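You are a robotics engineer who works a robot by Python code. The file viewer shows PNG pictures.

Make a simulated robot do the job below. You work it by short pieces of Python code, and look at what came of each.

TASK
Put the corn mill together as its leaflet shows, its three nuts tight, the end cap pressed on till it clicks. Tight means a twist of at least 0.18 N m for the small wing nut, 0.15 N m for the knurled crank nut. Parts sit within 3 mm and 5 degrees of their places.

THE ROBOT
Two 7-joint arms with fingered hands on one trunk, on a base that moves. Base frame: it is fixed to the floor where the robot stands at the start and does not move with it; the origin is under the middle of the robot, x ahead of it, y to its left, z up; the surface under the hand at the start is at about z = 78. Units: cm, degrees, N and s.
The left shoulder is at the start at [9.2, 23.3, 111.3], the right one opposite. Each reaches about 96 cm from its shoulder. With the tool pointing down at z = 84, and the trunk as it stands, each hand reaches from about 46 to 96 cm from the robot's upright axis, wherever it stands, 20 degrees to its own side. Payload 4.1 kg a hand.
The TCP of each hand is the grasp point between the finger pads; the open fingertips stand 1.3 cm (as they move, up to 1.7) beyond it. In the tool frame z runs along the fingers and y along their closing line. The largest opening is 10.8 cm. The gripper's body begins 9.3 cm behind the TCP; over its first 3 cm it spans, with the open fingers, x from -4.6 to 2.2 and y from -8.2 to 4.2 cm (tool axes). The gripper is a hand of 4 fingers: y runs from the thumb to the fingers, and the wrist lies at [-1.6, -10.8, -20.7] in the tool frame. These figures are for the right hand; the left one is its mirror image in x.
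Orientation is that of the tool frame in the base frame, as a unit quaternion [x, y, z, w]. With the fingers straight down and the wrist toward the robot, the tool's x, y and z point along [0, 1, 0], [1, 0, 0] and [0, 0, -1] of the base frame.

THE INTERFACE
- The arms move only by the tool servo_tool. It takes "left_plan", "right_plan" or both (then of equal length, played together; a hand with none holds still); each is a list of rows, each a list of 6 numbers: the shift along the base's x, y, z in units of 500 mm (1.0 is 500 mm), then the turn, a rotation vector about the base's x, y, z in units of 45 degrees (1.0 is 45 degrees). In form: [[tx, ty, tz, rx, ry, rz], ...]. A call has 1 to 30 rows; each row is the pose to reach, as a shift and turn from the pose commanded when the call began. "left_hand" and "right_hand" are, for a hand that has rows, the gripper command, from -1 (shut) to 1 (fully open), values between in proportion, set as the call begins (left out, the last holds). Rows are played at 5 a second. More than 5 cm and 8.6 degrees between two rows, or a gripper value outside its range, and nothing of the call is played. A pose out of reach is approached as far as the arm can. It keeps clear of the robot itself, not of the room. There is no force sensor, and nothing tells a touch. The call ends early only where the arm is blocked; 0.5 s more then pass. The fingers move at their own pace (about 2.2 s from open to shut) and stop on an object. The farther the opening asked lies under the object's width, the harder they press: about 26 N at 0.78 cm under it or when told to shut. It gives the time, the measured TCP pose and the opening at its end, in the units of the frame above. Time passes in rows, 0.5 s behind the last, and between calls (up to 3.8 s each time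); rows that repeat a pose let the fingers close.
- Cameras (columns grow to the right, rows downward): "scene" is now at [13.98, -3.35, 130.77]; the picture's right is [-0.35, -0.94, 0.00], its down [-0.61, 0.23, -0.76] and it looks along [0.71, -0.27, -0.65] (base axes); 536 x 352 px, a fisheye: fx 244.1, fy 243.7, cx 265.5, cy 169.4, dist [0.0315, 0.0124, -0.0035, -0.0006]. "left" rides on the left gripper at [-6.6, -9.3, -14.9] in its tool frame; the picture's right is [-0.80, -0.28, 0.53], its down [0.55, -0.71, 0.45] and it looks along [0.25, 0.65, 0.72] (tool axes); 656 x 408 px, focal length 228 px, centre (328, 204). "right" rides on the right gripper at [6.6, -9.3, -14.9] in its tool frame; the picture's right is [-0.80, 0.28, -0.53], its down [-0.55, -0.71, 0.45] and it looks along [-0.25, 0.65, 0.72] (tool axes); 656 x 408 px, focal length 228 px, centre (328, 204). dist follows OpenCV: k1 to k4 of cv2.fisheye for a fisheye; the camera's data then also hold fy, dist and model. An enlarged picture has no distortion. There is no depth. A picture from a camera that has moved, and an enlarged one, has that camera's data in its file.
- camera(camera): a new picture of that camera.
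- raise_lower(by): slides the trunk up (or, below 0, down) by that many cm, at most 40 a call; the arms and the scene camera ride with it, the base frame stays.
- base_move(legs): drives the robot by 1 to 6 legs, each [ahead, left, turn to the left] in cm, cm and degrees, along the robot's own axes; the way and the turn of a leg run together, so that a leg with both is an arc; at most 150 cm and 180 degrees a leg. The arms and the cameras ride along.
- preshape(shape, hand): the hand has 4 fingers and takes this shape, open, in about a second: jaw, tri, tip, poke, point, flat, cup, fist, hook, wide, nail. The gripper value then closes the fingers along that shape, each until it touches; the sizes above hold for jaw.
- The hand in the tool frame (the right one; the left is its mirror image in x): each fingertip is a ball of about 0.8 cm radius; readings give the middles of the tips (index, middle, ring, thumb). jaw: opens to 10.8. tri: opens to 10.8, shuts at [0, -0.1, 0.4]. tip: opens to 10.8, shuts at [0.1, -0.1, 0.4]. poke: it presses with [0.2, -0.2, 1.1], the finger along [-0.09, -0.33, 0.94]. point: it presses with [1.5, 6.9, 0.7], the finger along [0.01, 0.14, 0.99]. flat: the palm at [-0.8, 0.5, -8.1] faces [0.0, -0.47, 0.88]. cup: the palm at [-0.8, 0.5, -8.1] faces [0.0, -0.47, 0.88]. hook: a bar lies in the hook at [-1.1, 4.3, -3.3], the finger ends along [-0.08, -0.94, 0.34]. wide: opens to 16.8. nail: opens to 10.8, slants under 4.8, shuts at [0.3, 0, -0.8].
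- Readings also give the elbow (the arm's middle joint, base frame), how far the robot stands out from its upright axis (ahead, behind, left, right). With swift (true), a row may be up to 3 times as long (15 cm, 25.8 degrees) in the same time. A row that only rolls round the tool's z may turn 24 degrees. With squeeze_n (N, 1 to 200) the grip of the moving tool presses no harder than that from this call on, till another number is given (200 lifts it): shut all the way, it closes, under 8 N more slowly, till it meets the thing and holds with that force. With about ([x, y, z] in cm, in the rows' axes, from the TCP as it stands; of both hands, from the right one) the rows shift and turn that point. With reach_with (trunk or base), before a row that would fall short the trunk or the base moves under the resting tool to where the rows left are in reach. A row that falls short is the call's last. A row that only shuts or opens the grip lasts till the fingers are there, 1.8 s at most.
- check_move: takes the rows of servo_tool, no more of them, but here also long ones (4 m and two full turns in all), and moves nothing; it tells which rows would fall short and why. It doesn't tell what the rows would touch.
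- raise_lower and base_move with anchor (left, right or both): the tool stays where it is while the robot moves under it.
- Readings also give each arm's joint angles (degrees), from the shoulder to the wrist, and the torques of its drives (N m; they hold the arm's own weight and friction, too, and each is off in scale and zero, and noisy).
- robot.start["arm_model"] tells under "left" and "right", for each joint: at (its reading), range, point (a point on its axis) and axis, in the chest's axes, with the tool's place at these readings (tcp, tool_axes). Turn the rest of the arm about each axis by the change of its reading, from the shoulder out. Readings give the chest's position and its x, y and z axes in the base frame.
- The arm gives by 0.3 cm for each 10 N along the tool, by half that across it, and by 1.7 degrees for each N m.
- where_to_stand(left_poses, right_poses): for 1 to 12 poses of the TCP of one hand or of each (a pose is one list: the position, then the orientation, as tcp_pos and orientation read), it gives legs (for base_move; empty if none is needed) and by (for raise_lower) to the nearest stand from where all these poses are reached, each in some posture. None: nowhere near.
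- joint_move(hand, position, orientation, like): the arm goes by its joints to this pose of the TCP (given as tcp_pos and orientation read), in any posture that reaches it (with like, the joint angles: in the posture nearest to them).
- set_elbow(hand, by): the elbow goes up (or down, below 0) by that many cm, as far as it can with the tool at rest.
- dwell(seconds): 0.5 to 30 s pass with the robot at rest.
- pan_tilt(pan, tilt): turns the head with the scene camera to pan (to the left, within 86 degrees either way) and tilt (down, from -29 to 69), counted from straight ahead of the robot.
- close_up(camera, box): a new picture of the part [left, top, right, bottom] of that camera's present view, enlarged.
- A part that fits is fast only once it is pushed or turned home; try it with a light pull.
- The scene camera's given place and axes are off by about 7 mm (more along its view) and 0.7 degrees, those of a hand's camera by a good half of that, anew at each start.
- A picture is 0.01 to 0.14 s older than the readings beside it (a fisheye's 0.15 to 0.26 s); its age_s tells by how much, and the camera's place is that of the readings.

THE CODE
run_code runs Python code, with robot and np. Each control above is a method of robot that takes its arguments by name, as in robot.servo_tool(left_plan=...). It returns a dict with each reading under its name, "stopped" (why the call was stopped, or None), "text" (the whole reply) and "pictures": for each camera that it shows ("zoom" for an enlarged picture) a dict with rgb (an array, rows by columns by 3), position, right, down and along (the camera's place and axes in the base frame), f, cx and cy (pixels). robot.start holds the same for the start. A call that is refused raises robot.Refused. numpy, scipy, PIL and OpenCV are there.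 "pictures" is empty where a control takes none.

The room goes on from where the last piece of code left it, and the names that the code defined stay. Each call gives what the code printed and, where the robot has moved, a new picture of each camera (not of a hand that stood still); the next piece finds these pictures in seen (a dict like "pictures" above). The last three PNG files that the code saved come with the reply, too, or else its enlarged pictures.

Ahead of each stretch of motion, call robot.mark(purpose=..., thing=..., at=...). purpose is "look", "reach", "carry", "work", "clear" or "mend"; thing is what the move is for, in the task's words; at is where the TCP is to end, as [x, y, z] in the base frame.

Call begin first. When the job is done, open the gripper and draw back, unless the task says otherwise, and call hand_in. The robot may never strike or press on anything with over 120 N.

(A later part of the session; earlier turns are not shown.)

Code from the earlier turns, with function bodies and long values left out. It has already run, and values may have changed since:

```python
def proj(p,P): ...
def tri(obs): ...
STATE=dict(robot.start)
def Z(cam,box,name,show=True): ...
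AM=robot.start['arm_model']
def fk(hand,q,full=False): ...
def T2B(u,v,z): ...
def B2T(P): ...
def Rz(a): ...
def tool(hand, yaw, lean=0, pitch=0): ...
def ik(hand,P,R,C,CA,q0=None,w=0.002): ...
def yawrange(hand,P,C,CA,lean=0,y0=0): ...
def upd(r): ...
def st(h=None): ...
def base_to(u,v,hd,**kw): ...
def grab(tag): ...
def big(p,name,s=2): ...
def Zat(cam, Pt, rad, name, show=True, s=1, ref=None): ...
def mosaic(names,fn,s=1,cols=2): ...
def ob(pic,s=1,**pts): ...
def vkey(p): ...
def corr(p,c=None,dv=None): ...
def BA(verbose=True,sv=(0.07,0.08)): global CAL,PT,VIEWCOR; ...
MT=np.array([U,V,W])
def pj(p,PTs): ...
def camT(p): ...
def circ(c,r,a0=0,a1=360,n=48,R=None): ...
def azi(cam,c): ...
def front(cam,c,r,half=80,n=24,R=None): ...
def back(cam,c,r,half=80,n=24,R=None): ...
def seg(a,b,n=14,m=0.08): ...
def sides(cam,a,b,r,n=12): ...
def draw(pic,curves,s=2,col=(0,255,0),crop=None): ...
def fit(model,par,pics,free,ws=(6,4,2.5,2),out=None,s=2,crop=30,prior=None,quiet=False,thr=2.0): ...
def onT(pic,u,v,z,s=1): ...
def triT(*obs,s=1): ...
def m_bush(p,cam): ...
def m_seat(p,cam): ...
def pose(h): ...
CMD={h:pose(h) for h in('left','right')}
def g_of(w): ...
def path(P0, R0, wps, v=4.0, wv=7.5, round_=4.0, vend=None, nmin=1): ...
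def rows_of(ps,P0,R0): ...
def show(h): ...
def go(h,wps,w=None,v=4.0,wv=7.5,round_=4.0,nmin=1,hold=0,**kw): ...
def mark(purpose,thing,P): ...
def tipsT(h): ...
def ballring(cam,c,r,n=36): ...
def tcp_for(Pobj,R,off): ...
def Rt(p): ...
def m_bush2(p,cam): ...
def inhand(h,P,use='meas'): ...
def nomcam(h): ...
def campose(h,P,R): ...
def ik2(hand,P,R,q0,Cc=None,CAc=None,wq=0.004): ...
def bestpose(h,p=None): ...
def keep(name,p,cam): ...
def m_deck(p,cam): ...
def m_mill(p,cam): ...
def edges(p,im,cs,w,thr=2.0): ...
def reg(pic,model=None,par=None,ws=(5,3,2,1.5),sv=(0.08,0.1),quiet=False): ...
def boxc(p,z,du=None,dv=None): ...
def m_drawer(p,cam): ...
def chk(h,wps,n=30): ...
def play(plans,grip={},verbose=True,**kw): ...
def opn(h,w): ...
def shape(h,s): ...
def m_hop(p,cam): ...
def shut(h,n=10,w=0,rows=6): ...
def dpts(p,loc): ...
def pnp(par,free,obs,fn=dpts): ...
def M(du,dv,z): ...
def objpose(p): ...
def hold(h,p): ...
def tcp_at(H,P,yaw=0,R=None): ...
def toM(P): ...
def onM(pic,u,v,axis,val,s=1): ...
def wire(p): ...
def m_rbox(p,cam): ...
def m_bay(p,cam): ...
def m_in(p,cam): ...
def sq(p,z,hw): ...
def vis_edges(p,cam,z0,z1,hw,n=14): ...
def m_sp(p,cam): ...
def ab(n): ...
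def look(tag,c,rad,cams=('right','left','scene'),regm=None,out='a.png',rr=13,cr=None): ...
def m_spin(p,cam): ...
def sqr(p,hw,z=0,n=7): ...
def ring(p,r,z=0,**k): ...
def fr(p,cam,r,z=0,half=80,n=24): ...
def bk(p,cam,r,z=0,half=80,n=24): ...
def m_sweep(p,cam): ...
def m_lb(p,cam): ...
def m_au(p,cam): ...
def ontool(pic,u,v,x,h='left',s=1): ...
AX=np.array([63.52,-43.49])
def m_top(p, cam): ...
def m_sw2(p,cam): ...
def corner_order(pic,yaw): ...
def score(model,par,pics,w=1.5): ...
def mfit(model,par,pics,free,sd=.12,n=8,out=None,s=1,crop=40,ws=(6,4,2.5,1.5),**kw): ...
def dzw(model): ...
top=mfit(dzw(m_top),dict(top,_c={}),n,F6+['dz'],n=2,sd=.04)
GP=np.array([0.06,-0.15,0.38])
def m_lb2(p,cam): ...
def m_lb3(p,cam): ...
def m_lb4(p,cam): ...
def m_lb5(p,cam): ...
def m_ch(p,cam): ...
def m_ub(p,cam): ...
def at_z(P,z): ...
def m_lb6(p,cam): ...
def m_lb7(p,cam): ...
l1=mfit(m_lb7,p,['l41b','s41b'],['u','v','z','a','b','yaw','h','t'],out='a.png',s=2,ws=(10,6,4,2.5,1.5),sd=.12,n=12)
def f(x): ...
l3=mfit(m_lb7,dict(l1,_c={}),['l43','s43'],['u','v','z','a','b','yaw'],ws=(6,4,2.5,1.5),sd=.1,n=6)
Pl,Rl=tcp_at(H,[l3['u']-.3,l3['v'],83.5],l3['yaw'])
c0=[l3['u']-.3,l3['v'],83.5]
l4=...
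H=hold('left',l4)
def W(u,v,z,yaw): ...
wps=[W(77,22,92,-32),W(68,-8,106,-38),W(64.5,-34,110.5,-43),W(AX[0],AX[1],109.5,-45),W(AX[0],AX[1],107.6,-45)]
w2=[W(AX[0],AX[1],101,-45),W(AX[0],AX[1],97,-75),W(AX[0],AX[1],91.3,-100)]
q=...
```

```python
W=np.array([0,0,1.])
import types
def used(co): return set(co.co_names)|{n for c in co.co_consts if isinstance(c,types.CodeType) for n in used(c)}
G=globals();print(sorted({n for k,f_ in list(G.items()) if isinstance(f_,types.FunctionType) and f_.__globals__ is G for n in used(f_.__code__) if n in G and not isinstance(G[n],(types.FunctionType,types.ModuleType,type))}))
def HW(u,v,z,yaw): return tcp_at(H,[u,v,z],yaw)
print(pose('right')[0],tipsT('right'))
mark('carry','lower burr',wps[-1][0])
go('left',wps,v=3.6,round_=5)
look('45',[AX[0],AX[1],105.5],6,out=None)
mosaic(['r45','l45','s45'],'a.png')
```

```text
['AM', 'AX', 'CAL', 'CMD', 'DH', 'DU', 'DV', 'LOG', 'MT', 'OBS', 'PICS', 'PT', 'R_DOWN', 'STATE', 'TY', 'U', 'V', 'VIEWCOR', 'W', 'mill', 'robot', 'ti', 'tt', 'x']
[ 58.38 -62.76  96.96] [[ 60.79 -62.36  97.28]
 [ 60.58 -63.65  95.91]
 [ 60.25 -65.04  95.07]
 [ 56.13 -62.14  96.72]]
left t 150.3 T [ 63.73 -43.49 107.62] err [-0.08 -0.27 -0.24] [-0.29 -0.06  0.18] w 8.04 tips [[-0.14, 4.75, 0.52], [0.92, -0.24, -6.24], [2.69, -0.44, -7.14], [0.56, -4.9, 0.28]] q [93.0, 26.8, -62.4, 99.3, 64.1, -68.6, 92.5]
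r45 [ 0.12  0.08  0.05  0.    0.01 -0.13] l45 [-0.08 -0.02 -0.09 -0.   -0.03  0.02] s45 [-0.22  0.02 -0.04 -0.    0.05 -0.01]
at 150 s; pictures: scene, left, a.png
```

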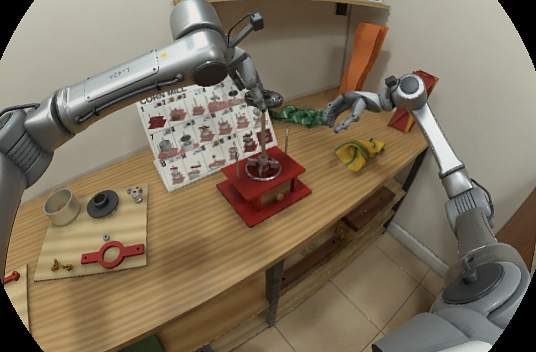

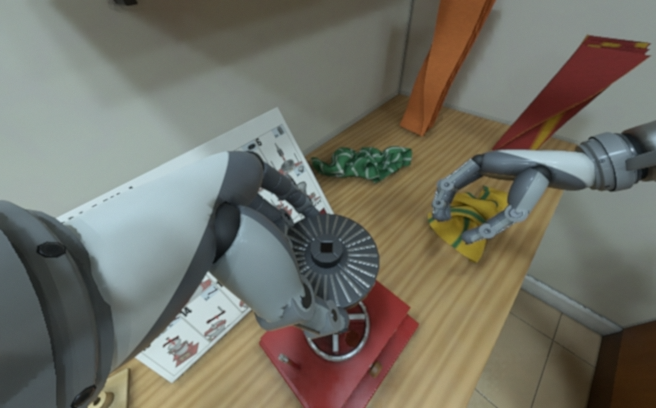

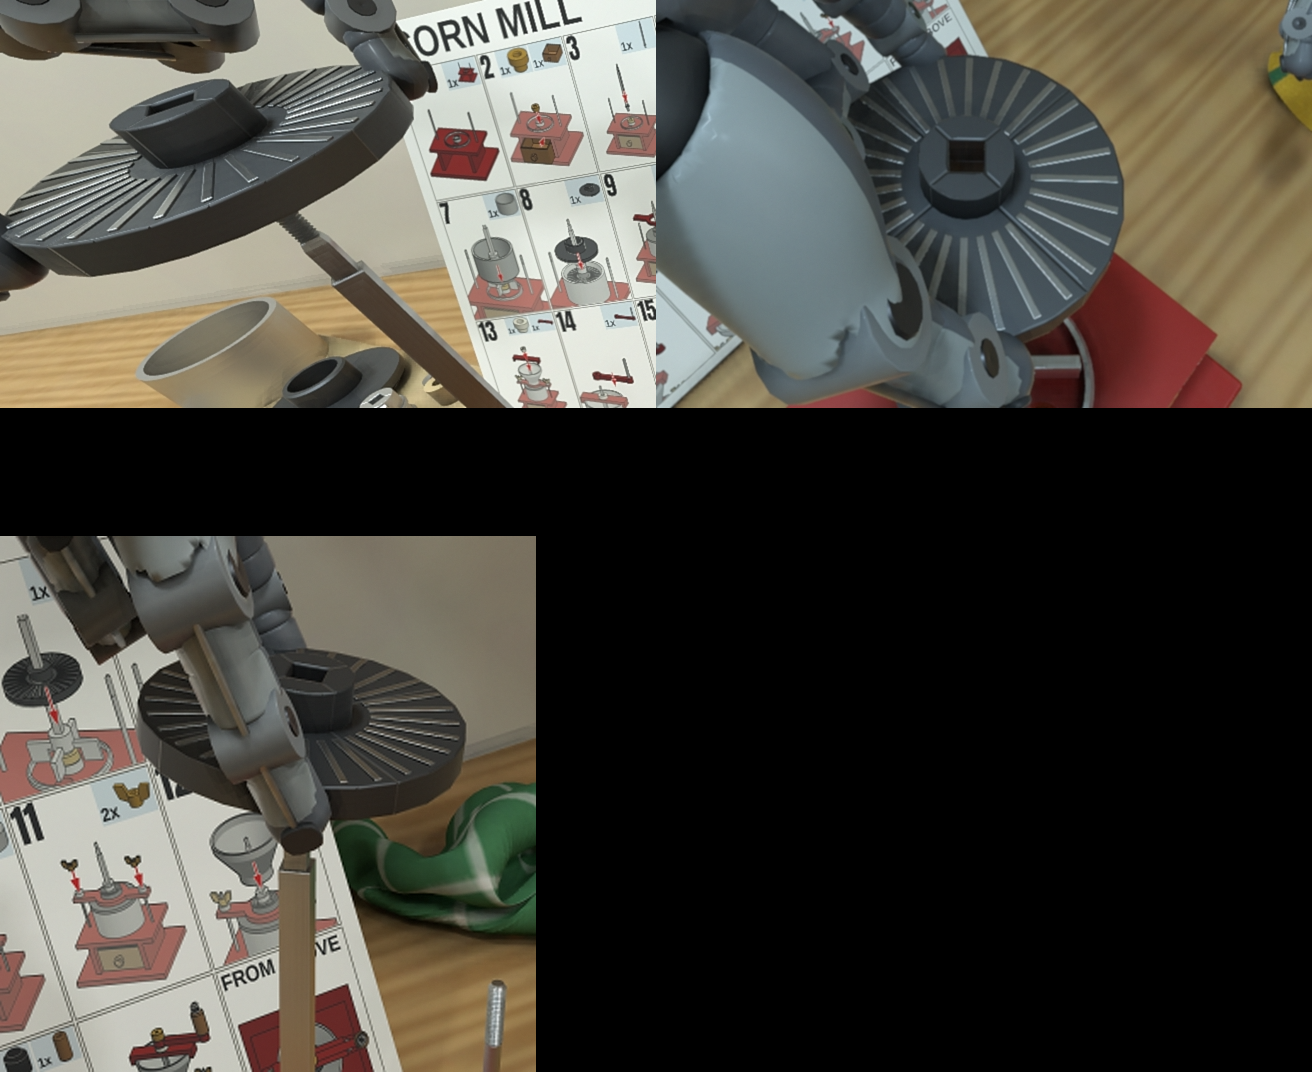

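```python
def m_lb8(p,cam):
    if cam[2]>115 and cam[0]>35 and cam[1]>-55: # left hand camera
        a0=p.get('a0',-150);a1=p.get('a1',50)
        return [ring(p,p['R'],0,n=50,a0=a0,a1=a1),ring(p,1.29,p['h'],n=30)]+sqr(p,.48,p['h'])
    if cam[0]<35: # scene
        return [ring(p,p['R'],0,n=50,a0=-150,a1=20),ring(p,p['R'],-p['t'],n=24,a0=-165,a1=-95),ring(p,1.29,p['h'],n=20,a0=-170,a1=20)]
    return [ring(p,p['R'],0,n=72),fr(p,cam,p['R'],-p['t'],70,30),ring(p,1.29,p['h'],n=30)]+sqr(p,.48,p['h'])
b5=mfit(m_lb8,dict(l4,u=63.45,v=-43.7,z=107.3,a=3,b=-2,yaw=-45,_c={}),['r45','l45','s45'],['u','v','z','a','b','yaw'],ws=(10,6,4,2.5,1.5),sd=.15,n=10,out='a.png',s=2)
t5=mfit(dzw(m_top),dict(top,_c={}),['r45','s45'],['u','v','z','yaw'],sd=.06,n=6,out='b.png',s=2)
print('bottom centre',dpts(b5,[[0,0,-.88]]))
```

```text
{'u': 63.47, 'v': -43.68, 'z': 107.57, 'a': 4.52, 'b': -3.11, 'yaw': -44.26} scores [0.61, 0.59, 0.54, 0.45]
{'u': 63.43, 'v': -43.48, 'z': 103.28, 'yaw': -33.52} scores [0.56, 0.56, 0.56, 0.56]
bottom centre [[ 63.52 -43.61 106.69]]
at 150 s; pictures: a.png, b.png
```

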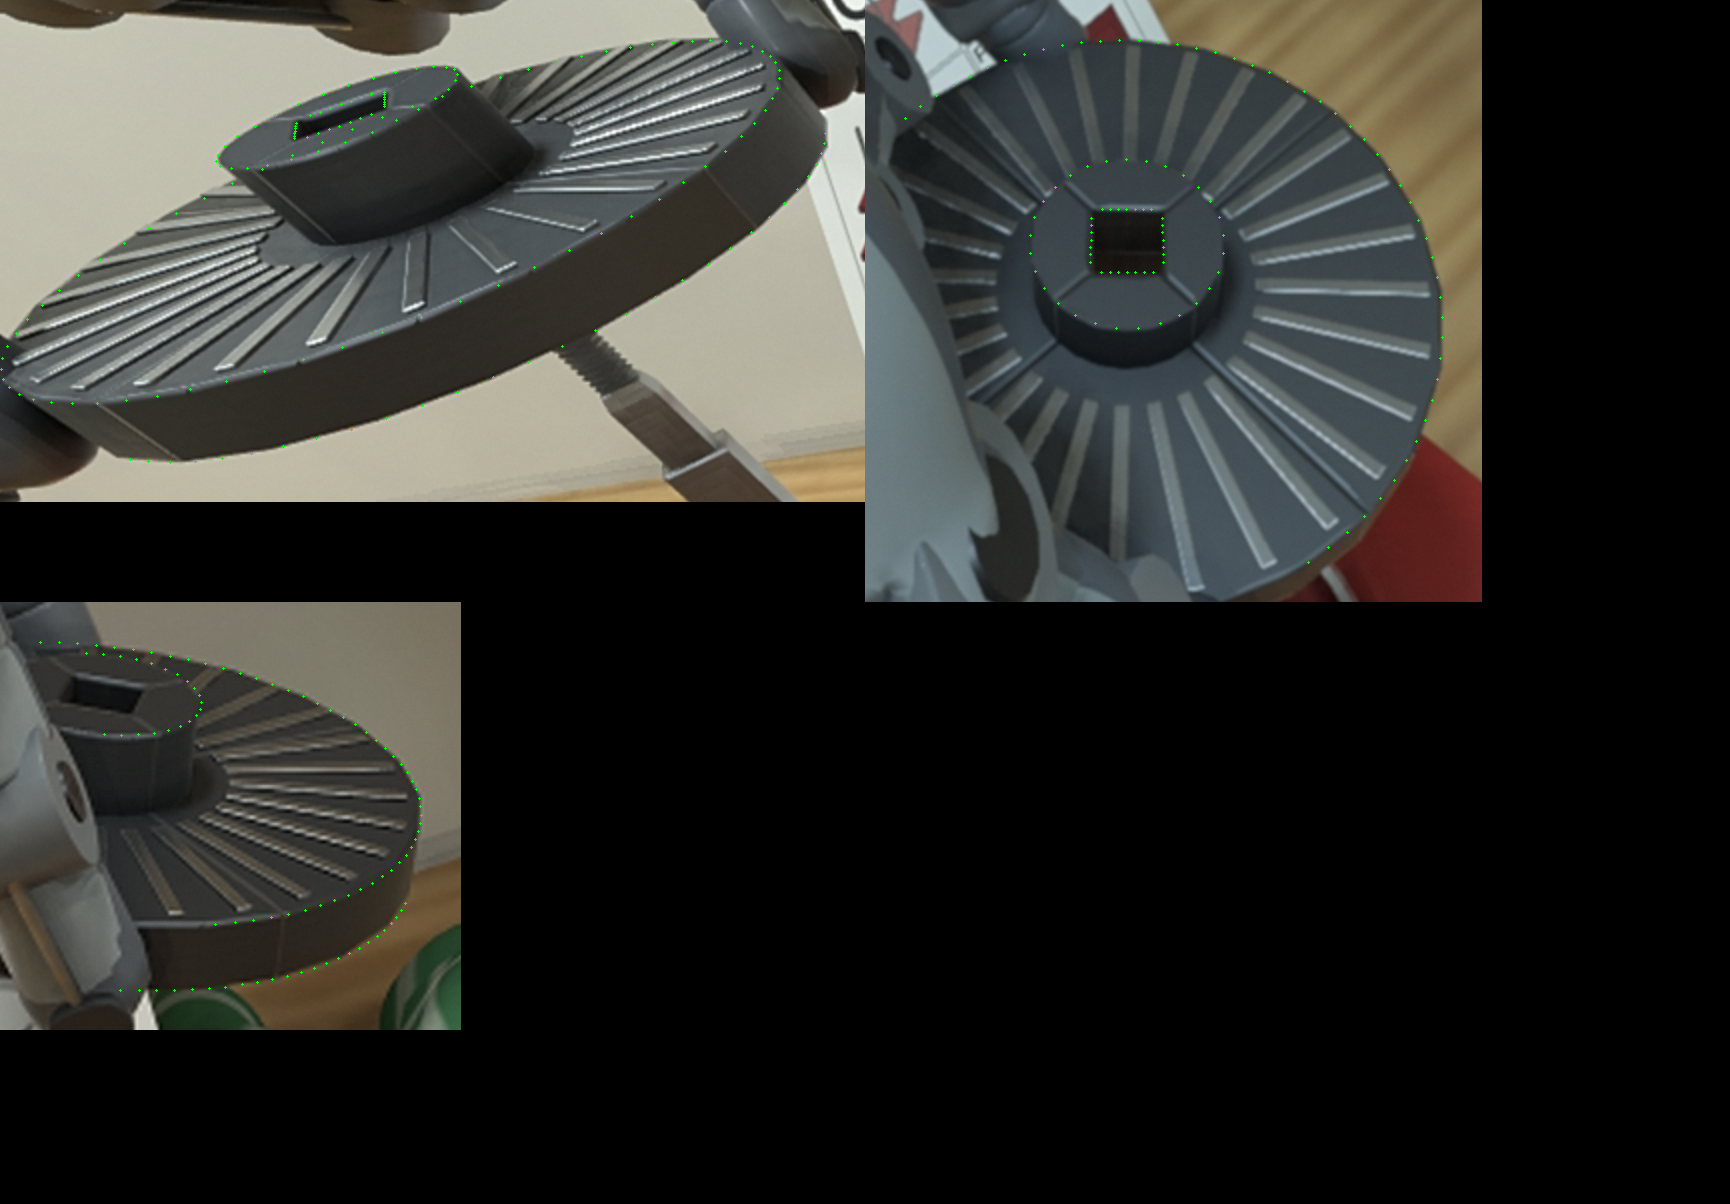

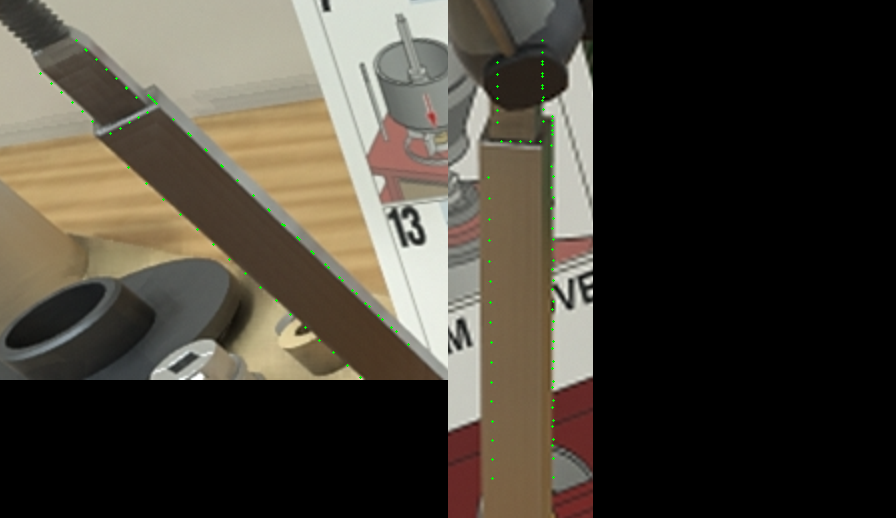

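```python
for c in('right','scene'): Zat(c,[AX[0],AX[1],102.5],3,c[0]+'45t',False)
t5=fit(dzw(m_top),dict(top,len=3.0,_c={}),['r45t','s45t'],['u','v'],ws=(6,4,2.5,1.5))
t5=fit(dzw(m_top),t5,['r45t','s45t'],['u','v','z','dz','yaw'],ws=(3,2.5,1.5),out='b.png',s=2)
```

```text
{'u': 63.54, 'v': -43.48} med px 0.16
{'u': 63.54, 'v': -43.48, 'z': 103.21, 'dz': -0.08, 'yaw': -45.36} med px 0.05
at 150 s; pictures: b.png
```

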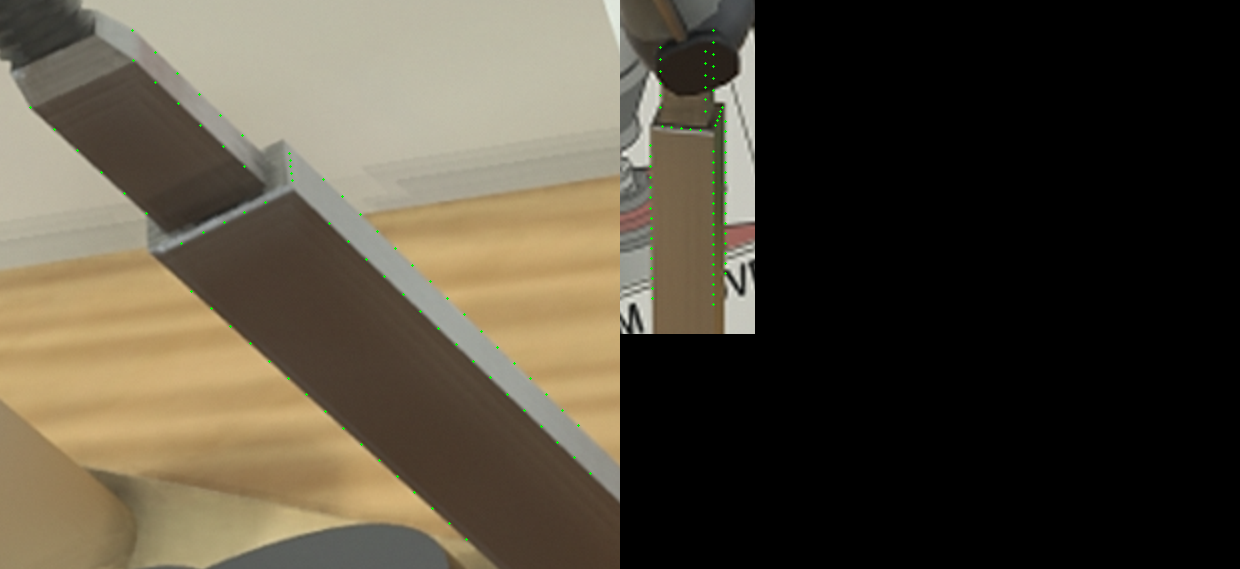

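```python
def HP(u,v,z,yaw,a=0,b=0): return tcp_at(H,[u,v,z],R=MT.T@Rt(dict(a=a,b=b,yaw=yaw)))
H=hold('left',b5)
SX=np.array([63.54,-43.48])
go('left',[HP(*SX,107.3,-45.3,-.7,.5),HP(*SX,104.4,-45.3,-1,.7)],v=1.0,wv=3,round_=.2)
look('46',[AX[0],AX[1],104],5.5,out=None)
b6=mfit(m_lb8,dict(b5,u=SX[0],v=SX[1],z=104.4,a=0,b=0,yaw=-45,_c={}),['r46','l46','s46'],['u','v','z','a','b','yaw'],ws=(8,6,4,2.5,1.5),sd=.1,n=8,out='a.png',s=2)
t6=fit(dzw(m_top),dict(t5,len=3.0,_c={}),['r46','s46'],['u','v','yaw'],ws=(3,2.5,1.5))
print('bottom centre',dpts(b6,[[0,0,-.88]]))
```

```text
left t 153.0 T [ 64.03 -43.05 104.61] err [ 0.13 -0.04 -0.02] [ 0.2  -0.    0.14] w 8.06 tips [[0.11, 4.66, 0.37], [0.92, -0.24, -6.24], [2.69, -0.44, -7.14], [0.56, -4.9, 0.28]] q [86.2, 27.7, -61.4, 101.8, 60.8, -63.2, 93.5]
r46 [ 0.1   0.07  0.03  0.    0.02 -0.15] l46 [ 0.04  0.02 -0.01 -0.2   0.01 -0.02] s46 [-0.21  0.03 -0.04 -0.    0.07  0.04] 
{'u': 63.59, 'v': -43.28, 'z': 104.31, 'a': 0.35, 'b': 0.64, 'yaw': -45.23} scores [0.65, 0.65, 0.65, 0.65]
{'u': 63.55, 'v': -43.45, 'yaw': -45.31} med px 0.23
bottom centre [[ 63.58 -43.28 103.43]]
at 153 s; pictures: scene, left, a.png
```

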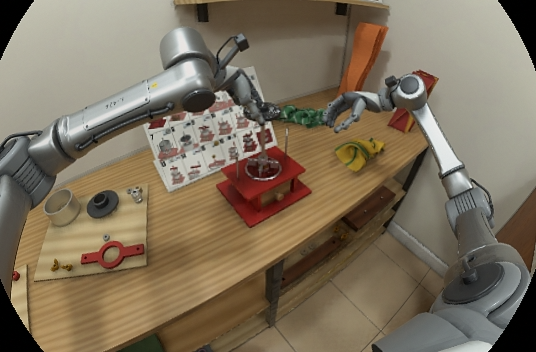

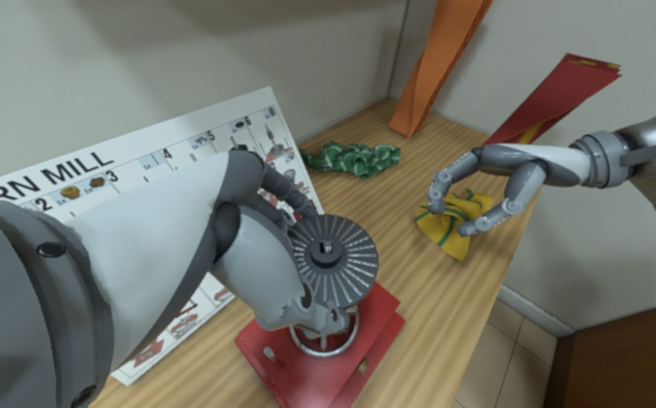

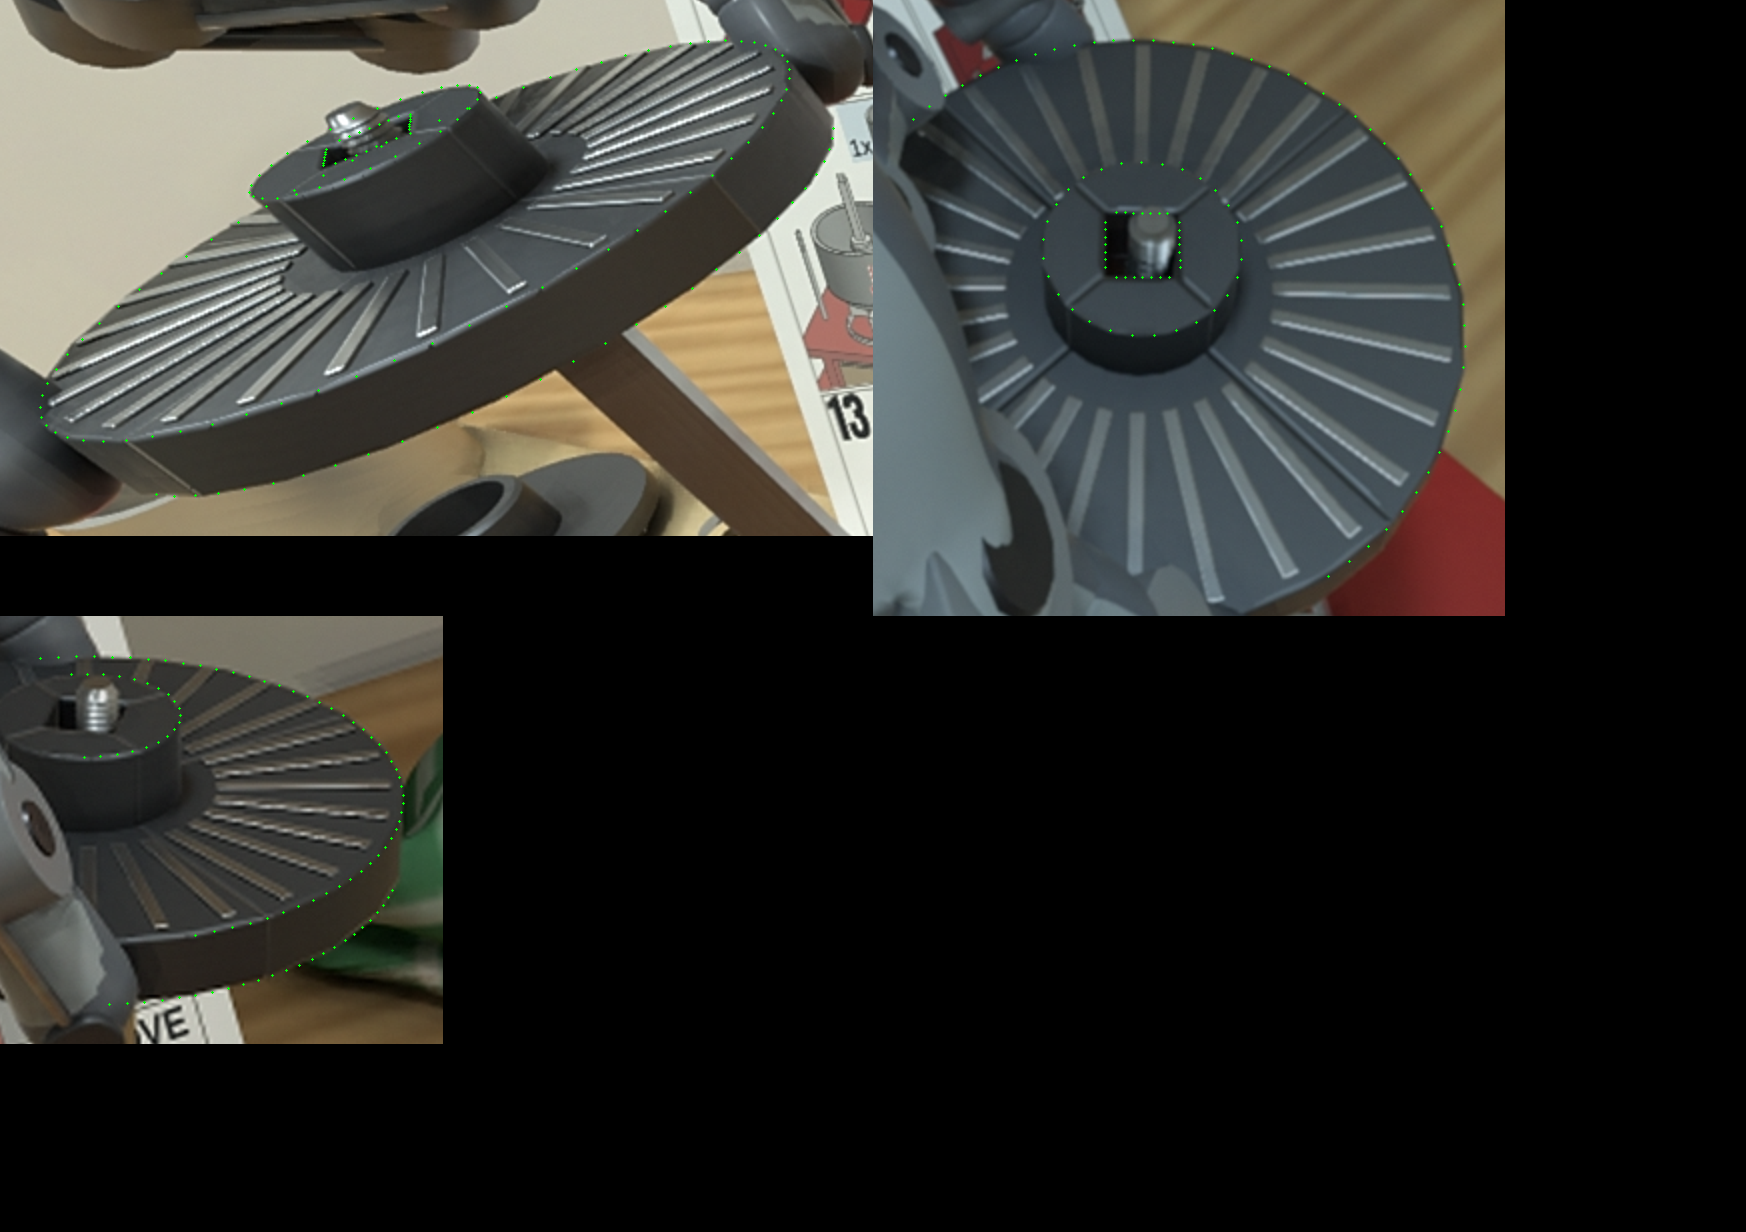

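```python
P0,R0=CMD['left'];d=np.array([-.04,-.16,0])
mark('work','lower burr',P0+d+[0,0,-13])
play({'left':[(P0+d*.6,R0),(P0+d,R0),(P0+d+[0,0,-.1],R0),(P0+d+[0,0,-.3],R0),(P0+d+[0,0,-.55],R0),(P0+d+[0,0,-.8],R0)]})
look('47',[AX[0],AX[1],103.5],5.5,out=None)
b7=mfit(m_lb8,dict(b6,u=SX[0],v=SX[1],z=103.6,a=0,b=0,yaw=-45,_c={}),['r47','l47','s47'],['u','v','z','a','b','yaw'],ws=(8,6,4,2.5,1.5),sd=.15,n=8,out='a.png',s=2)
t7=fit(dzw(m_top),dict(t5,len=3.0,_c={}),['r47','s47'],['u','v','yaw'],ws=(3,2.5,1.5))
print('bottom centre',dpts(b7,[[0,0,-.88]]))
```

```text
left t 154.7 T [ 63.89 -43.12 103.83] err [0.02 0.05 0.  ] [ 0.2  -0.    0.14] w 8.07 tips [[0.0, 4.68, 0.42], [0.92, -0.24, -6.24], [2.69, -0.44, -7.14], [0.56, -4.9, 0.28]] q [85.5, 27.5, -61.8, 101.9, 59.8, -63.0, 93.7]
r47 [ 0.11  0.08  0.03  0.01  0.02 -0.14] l47 [-0.    0.03 -0.02 -0.06 -0.01  0.01] s47 [-0.24  0.03 -0.05  0.    0.11  0.04] 
{'u': 63.51, 'v': -43.38, 'z': 103.59, 'a': 0.39, 'b': 0.54, 'yaw': -44.72} scores [0.58, 0.58, 0.58, 0.58]
{'u': 63.49, 'v': -43.46, 'yaw': -45.43} med px 0.26
bottom centre [[ 63.5  -43.37 102.71]]
at 155 s; pictures: scene, left, a.png
```

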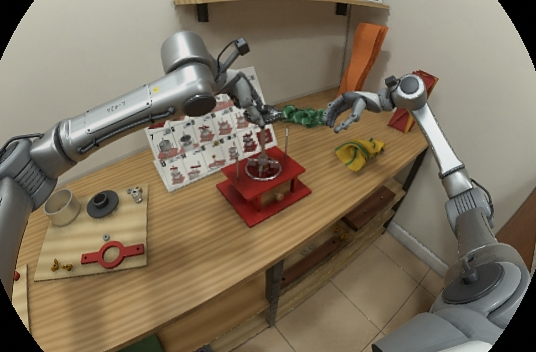

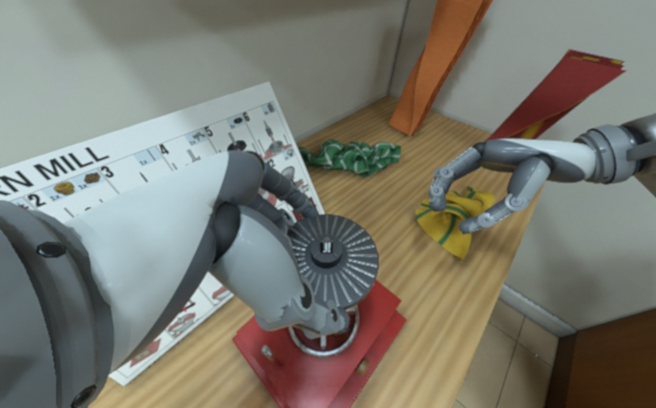

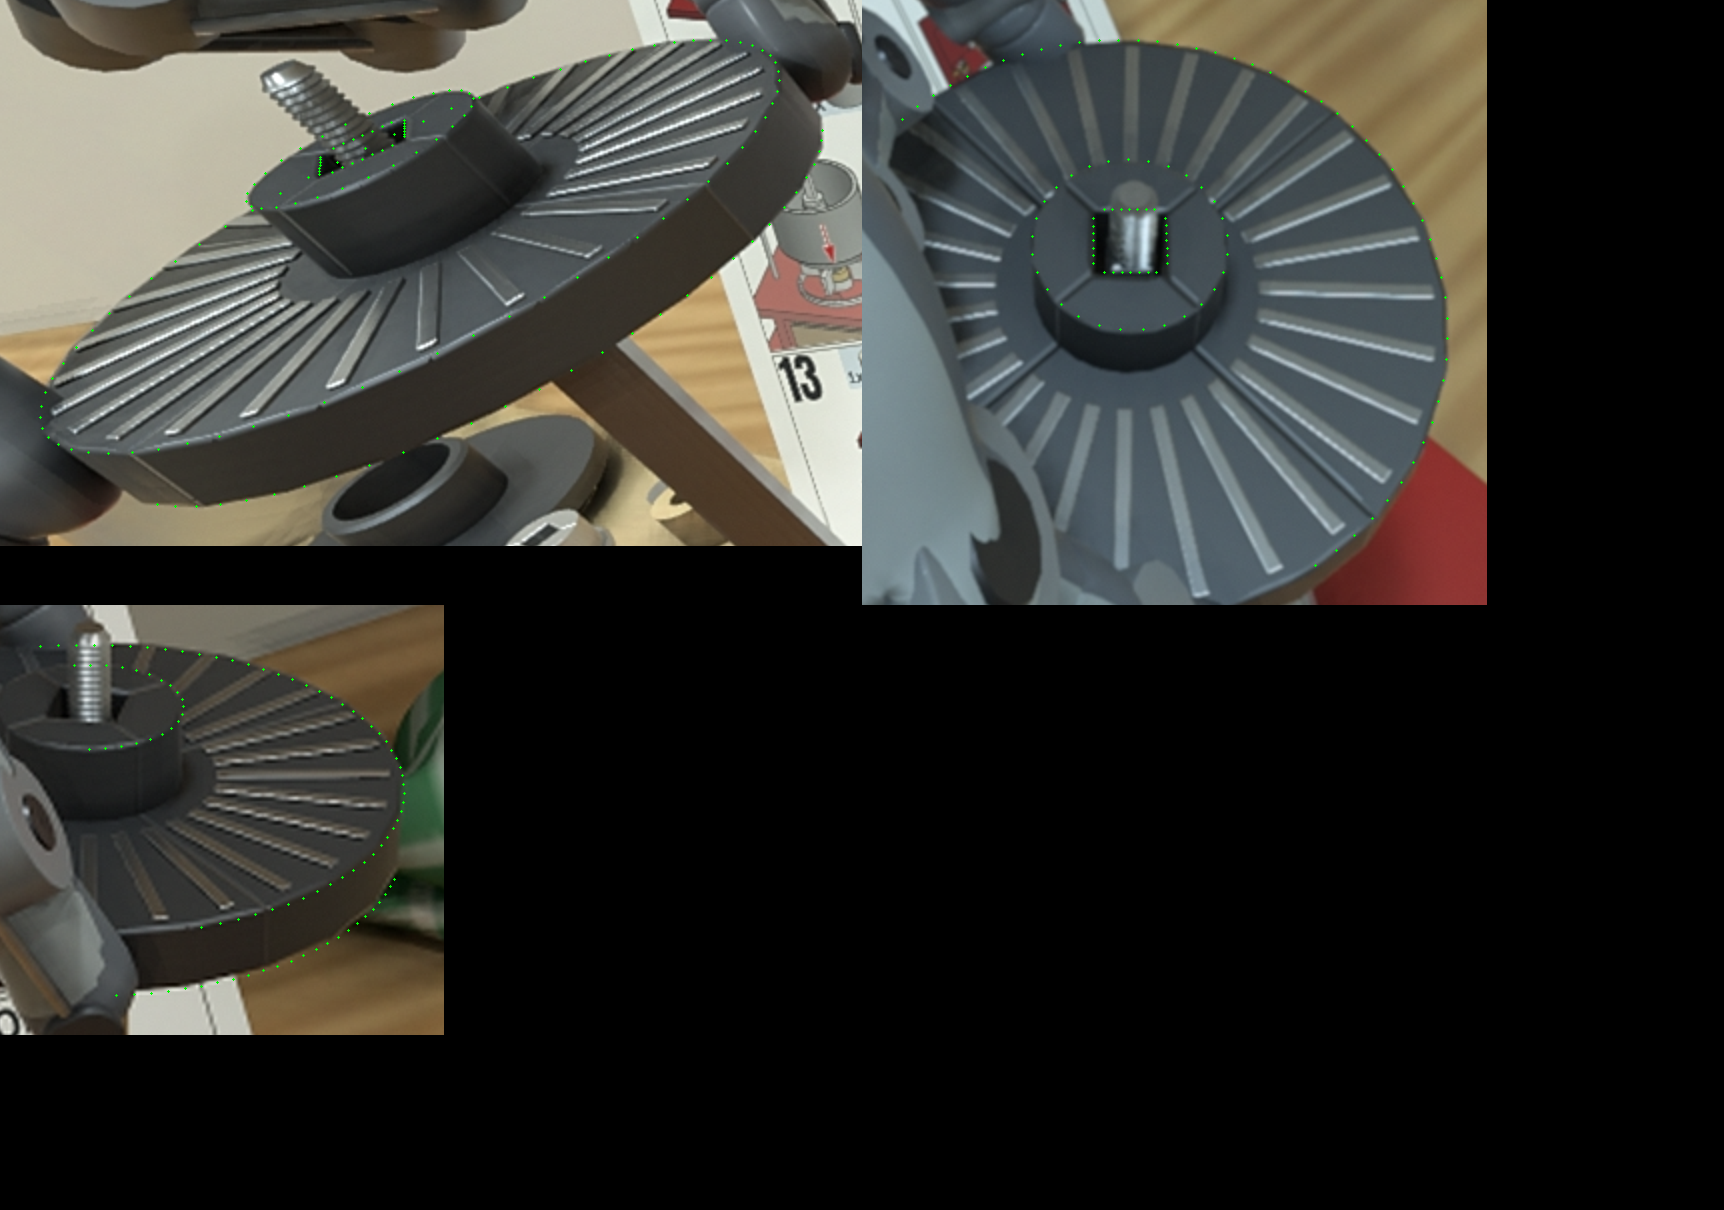

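```python
H=hold('left',dict(b7,u=63.51,v=-43.42,a=0,b=0,yaw=-45))
zs=np.linspace(103.3,91.32,22);t=np.clip((103.0-zs)/(103.0-97.2),0,1);ys=-45-59*(t*t*(3-2*t))
zz=np.r_[np.linspace(103.2,97.0,12),96.1,95.1,94.1,93.2,92.4,91.8,91.5,91.35]
t=np.clip((103.2-zz)/(103.2-96.8),0,1);ys=-45-59*(t*t*(3-2*t)*.6+.4*t)
ps=[HP(63.51,-43.46,z,y) for z,y in zip(zz,ys)]
print(np.diff(ys).round(1));r=robot.check_move(left_plan=rows_of(ps,*CMD['left']));print(r['text'][:200])
mark('work','lower burr',ps[-1][0])
play({'left':ps})
look('48',[AX[0],AX[1],92],9,out='a.png')
```

```text
[-2.9 -4.2 -5.3 -6.1 -6.5 -6.7 -6.6 -6.3 -5.6 -4.6 -3.4 -0.8  0.   0.   0.   0.   0.   0.   0. ]
every row is in reach
left fingertips at the last pose, as now bent (base frame): [[41.6, -68.3, 91.1], [47.6, -65.4, 96.2], [49.5, -65.9, 95.8], [45.4, -59.5, 91.1]]
left t 159.2 T [ 64.03 -43.73  91.59] err [ 0.12 -0.09 -0.  ] [ 0.13  0.03 -0.09] w 8.07 tips [[0.0, 4.68, 0.42], [0.92, -0.24, -6.24], [2.69, -0.44, -7.14], [0.56, -4.9, 0.28]] q [83.2, 8.2, -50.0, 52.0, 108.1, -75.7, -7.3]
r48 [ 0.1   0.05  0.01 -0.    0.05 -0.19] l48 [ 0.02  0.02 -0.07 -0.01  0.01 -0.02] s48 [-0.16  0.03 -0.09  0.    0.03  0.02]
at 159 s; pictures: scene, left, a.png
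```

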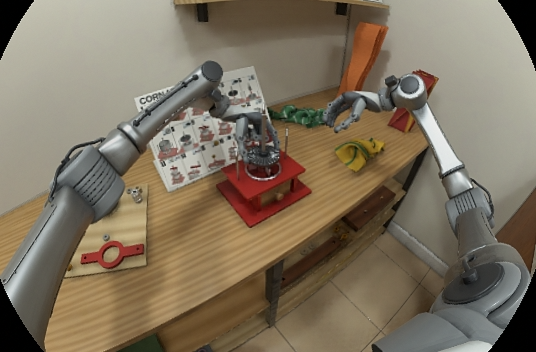

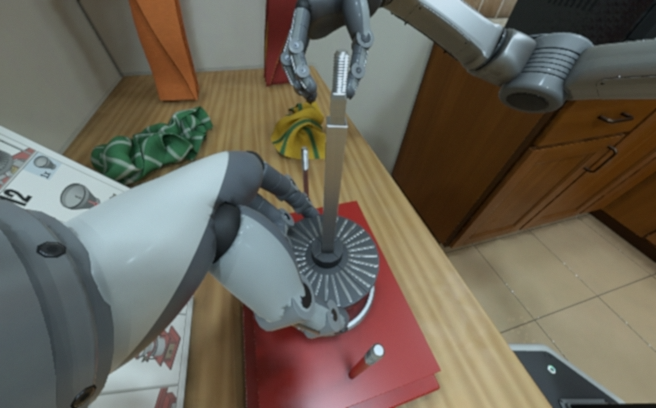

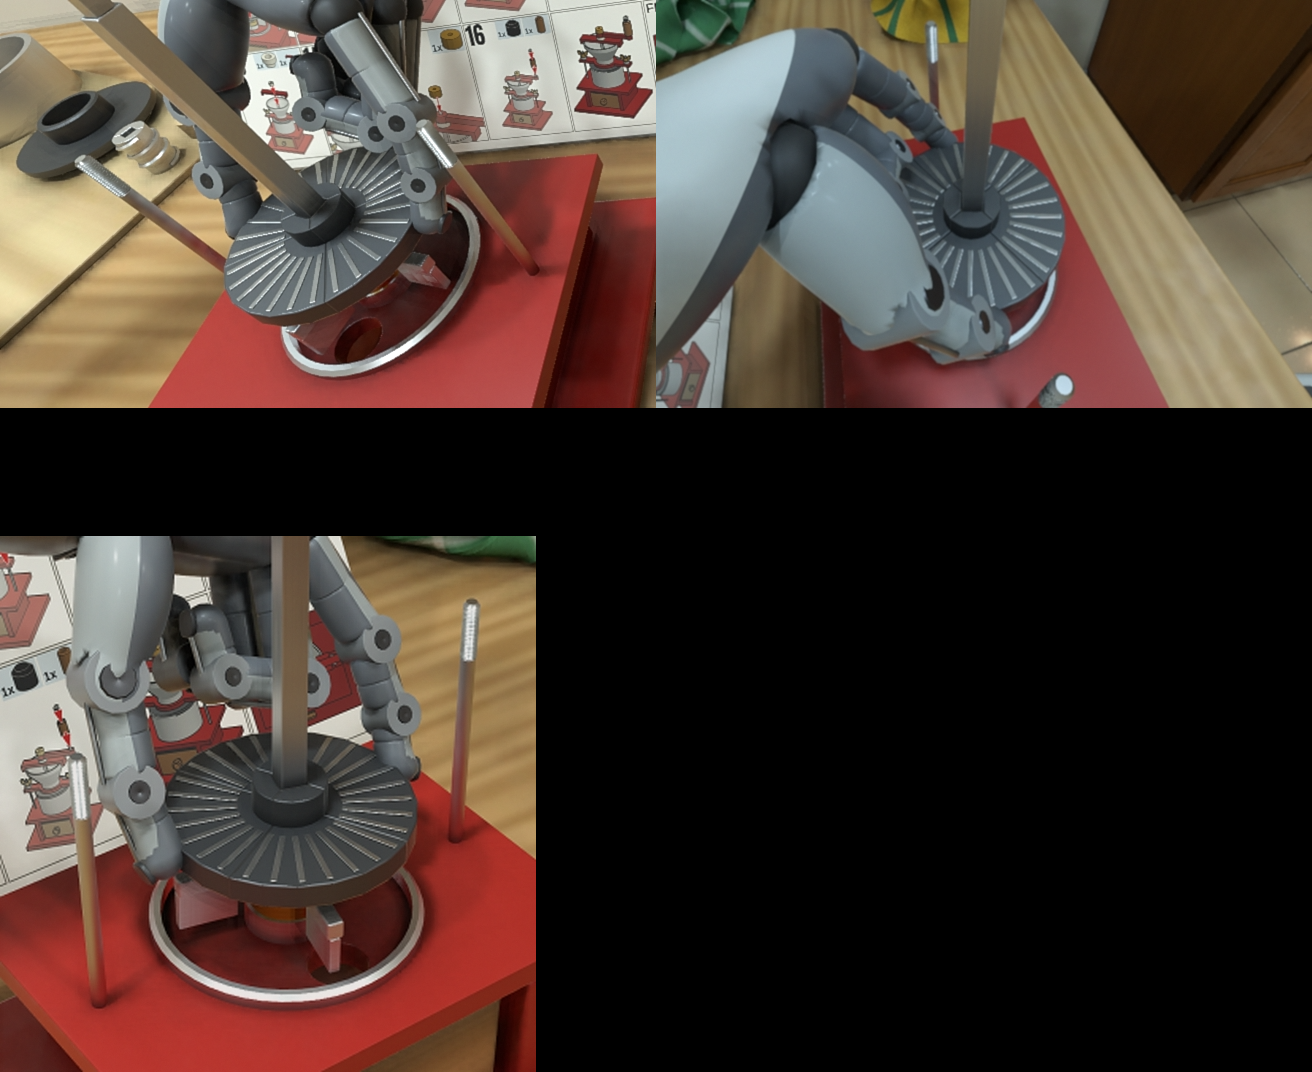

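```python
b8=mfit(m_lb8,dict(b7,z=91.3,yaw=-104,_c={}),['r48'],['u','v','z','yaw'],ws=(6,4,2.5,1.5),sd=.1,n=4)
Zat('right',[79.87,-9.24,80.6],3.5,'r48a',False);Zat('scene',[79.87,-9.24,80.6],3.5,'s48a',False)
mosaic(['r48a','s48a','l24a','l24b'],'a.png')
```

```text
{'u': 63.41, 'v': -43.66, 'z': 91.36, 'yaw': -102.74} scores [0.49, 0.48, 0.47, 0.45]
at 159 s; pictures: a.png
```

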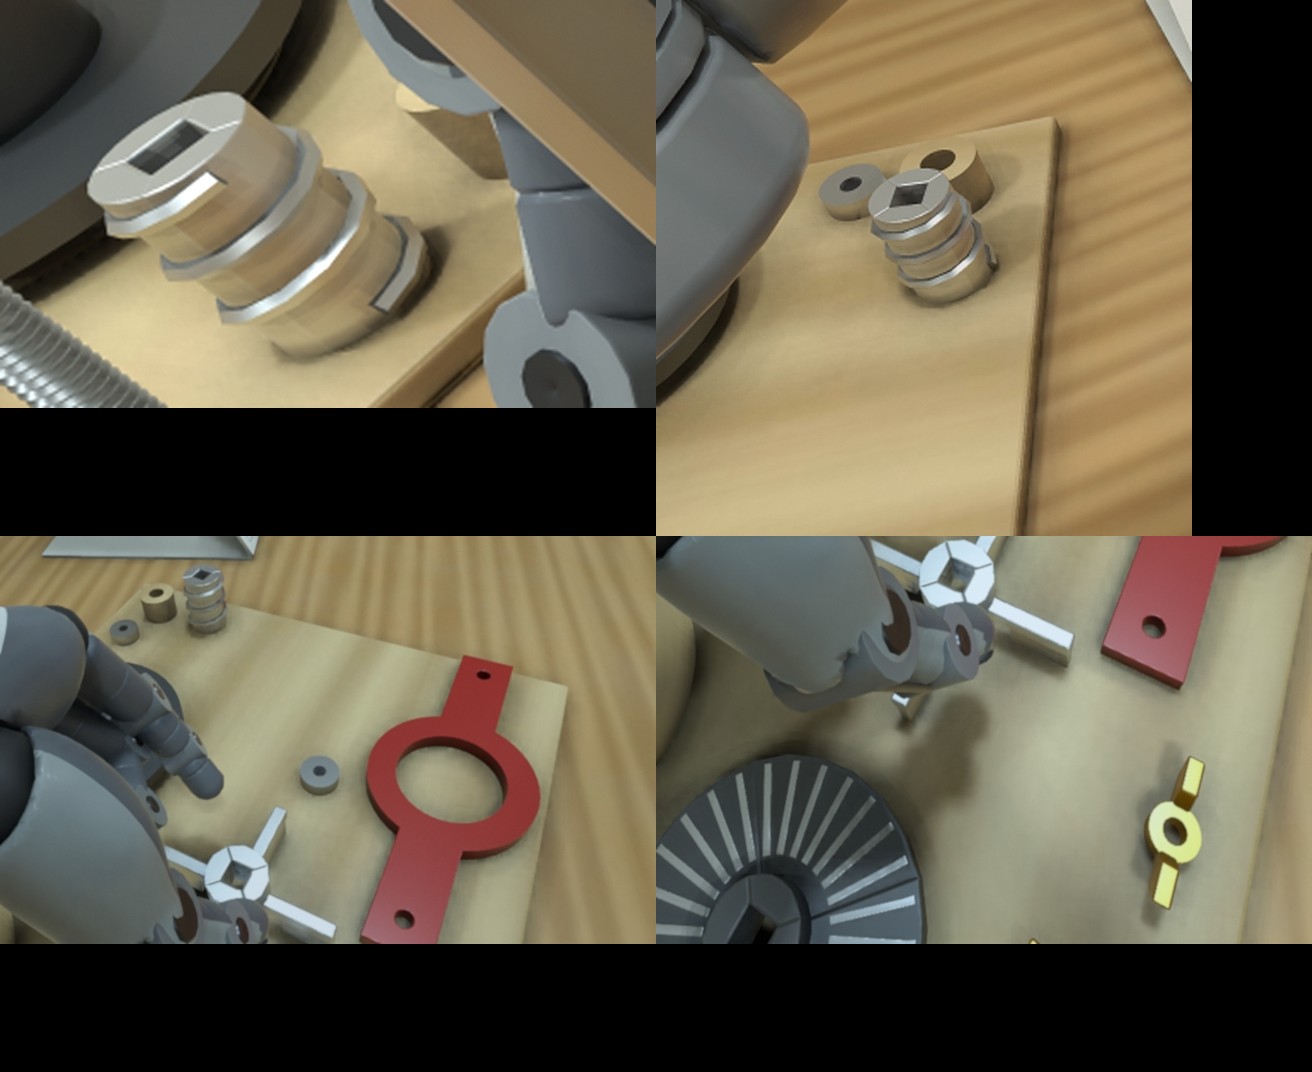

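```python
def m_au2(p,cam):
    o=[ring(p,p['R'],n=36)]+sqr(p,p['hw'])
    o+=[dpts(p,seg([.75,0,0],[1.2,0,0],4)@Rz(45+90*k).T) for k in range(4)] if p.get('seam',0) else []
    if p.get('bot',1): o+=[fr(p,cam,p['R'],-p['H'],45,10)]
    return o
au=mfit(m_au2,dict(u=79.87,v=-9.24,z=82.6,yaw=-20,R=1.25,hw=.49,H=4.0),['r48a','s48a'],['u','v','z','yaw','R','H'],ws=(12,8,5,3,1.5),sd=.12,n=10,out='a.png',s=2)
Ra=tool('left',-92,28);print(GP)
Pa=tcp_for([au['u'],au['v'],81.5],Ra,GP)
P0,R0=CMD['left']
wps=[(P0+[1.2,0,3.5],R0),(P0+[6,1.5,11],None),([73,-24,101],Ra),(Pa+[0,0,7],Ra),(Pa+[0,0,3],Ra)]
chk('left',wps+[(Pa,Ra)])
```

```text
{'u': 79.94, 'v': -9.16, 'z': 82.6, 'yaw': -23.44, 'R': 1.21, 'H': 4.1} scores [0.81, 0.81, 0.81, 0.81]
[ 0.06 -0.15  0.38]
9 rows: left hand would fall short: row 2 (row 2: the arm is stretched; short by 3.4 cm and 0.0 degrees; another posture of the arm reaches the last pose; with reach_with the robot looks for a place from which the rows are in reach)
at 159 s; pictures: scene, a.png
```

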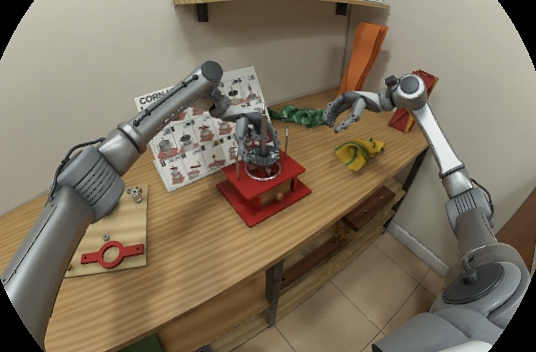

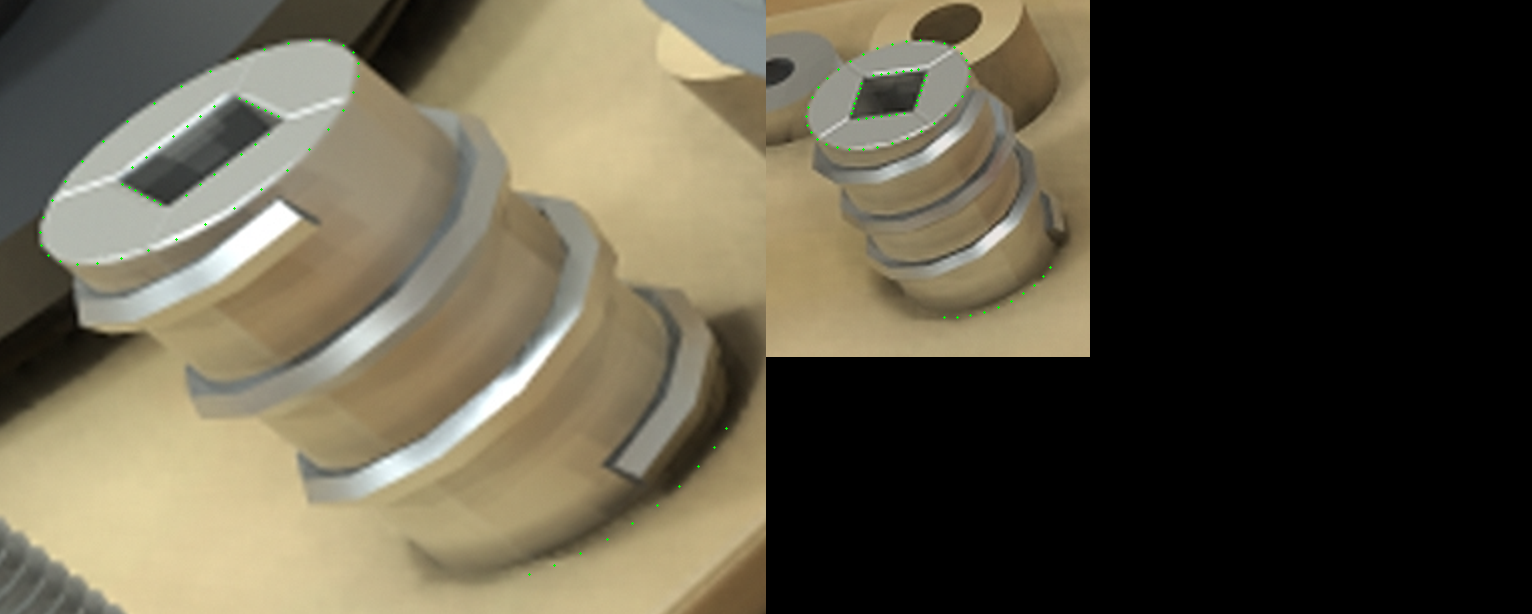

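```python
print(onT('s48a',500,5,77.95),onT('s48a',534,78,77.95))
Ra=tool('left',-94,28);Pa=tcp_for([au['u'],au['v'],81.5],Ra,GP)
P0,R0=CMD['left']
wps=[(P0+[0.8,0,3.5],R0),(P0+[3.2,0.6,9.3],tool('left',-85,29)),([69,-28,101],tool('left',-86,28)),(Pa+[-1,-1,9],Ra),(Pa+[0,0,3.2],Ra)]
ps=path(P0,R0,wps,v=3.8,round_=3)
r=robot.check_move(left_plan=rows_of(ps,P0,R0));print(len(ps),r['text'][:300])
if 'every row' in r['text']:
    mark('clear','lower burr',wps[1][0])
    opn('left',9.3)
    k=[i for i,(P,R) in enumerate(ps) if P[1]>-31][0]
    play({'left':ps[:k]})
    mark('reach','auger',Pa)
    play({'left':ps[k:]},{'left':4.6})
    for c in('left','scene','right'): Zat(c,[au['u'],au['v'],82.3],4.5,c[0]+'49',False)
    look('49b',[AX[0],AX[1],91],6,cams=('right','scene'),out=None)
    mosaic(['l49','r49','r49b','s49b'],'a.png')
```

```text
[ 91.25 -18.69  77.95] [ 86.22 -18.58  77.95]
16 every row is in reach
left fingertips at the last pose, as now bent (base frame): [[68.8, -42.2, 84.7], [74.5, -39.4, 90.2], [76.4, -40.1, 90.0], [73.5, -33.7, 84.5]]
left t 160.7 T [ 63.99 -43.7   91.54] err [ 0.08 -0.07 -0.05] [0.17 0.15 0.14] w 9.34 tips [[0.01, 5.49, 0.4], [0.9, -0.44, -5.17], [2.74, -0.74, -5.95], [0.61, -5.32, 0.29]] q [83.1, 8.2, -50.0, 52.1, 108.0, -75.7, -7.3]
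left t 162.4 T [ 68.34 -33.13 100.97] err [0.01 0.19 0.01] [ 0.02 -0.14  0.18] w 9.29 tips [[0.01, 5.49, 0.4], [0.88, -0.36, -5.08], [2.74, -0.74, -5.95], [0.61, -5.32, 0.29]] q [83.7, 27.4, -49.1, 73.5, 110.1, -76.4, 0.5]
left t 164.9 T [79.92 -9.32 84.9 ] err [-0.14 -0.   -0.16] [ 0.02 -0.01  0.26] w 4.81 tips [[0.0, 3.13, 0.46], [0.93, -0.4, -5.01], [2.74, -0.74, -5.95], [0.29, -3.22, 0.26]] q [70.2, 36.3, -46.2, 52.4, 112.8, -93.5, -40.6]
r49b [0.1  0.04 0.01 0.   0.03 0.04] s49b [-0.19  0.03 -0.06 -0.01  0.05  0.02]
at 165 s; pictures: scene, left, a.png
```

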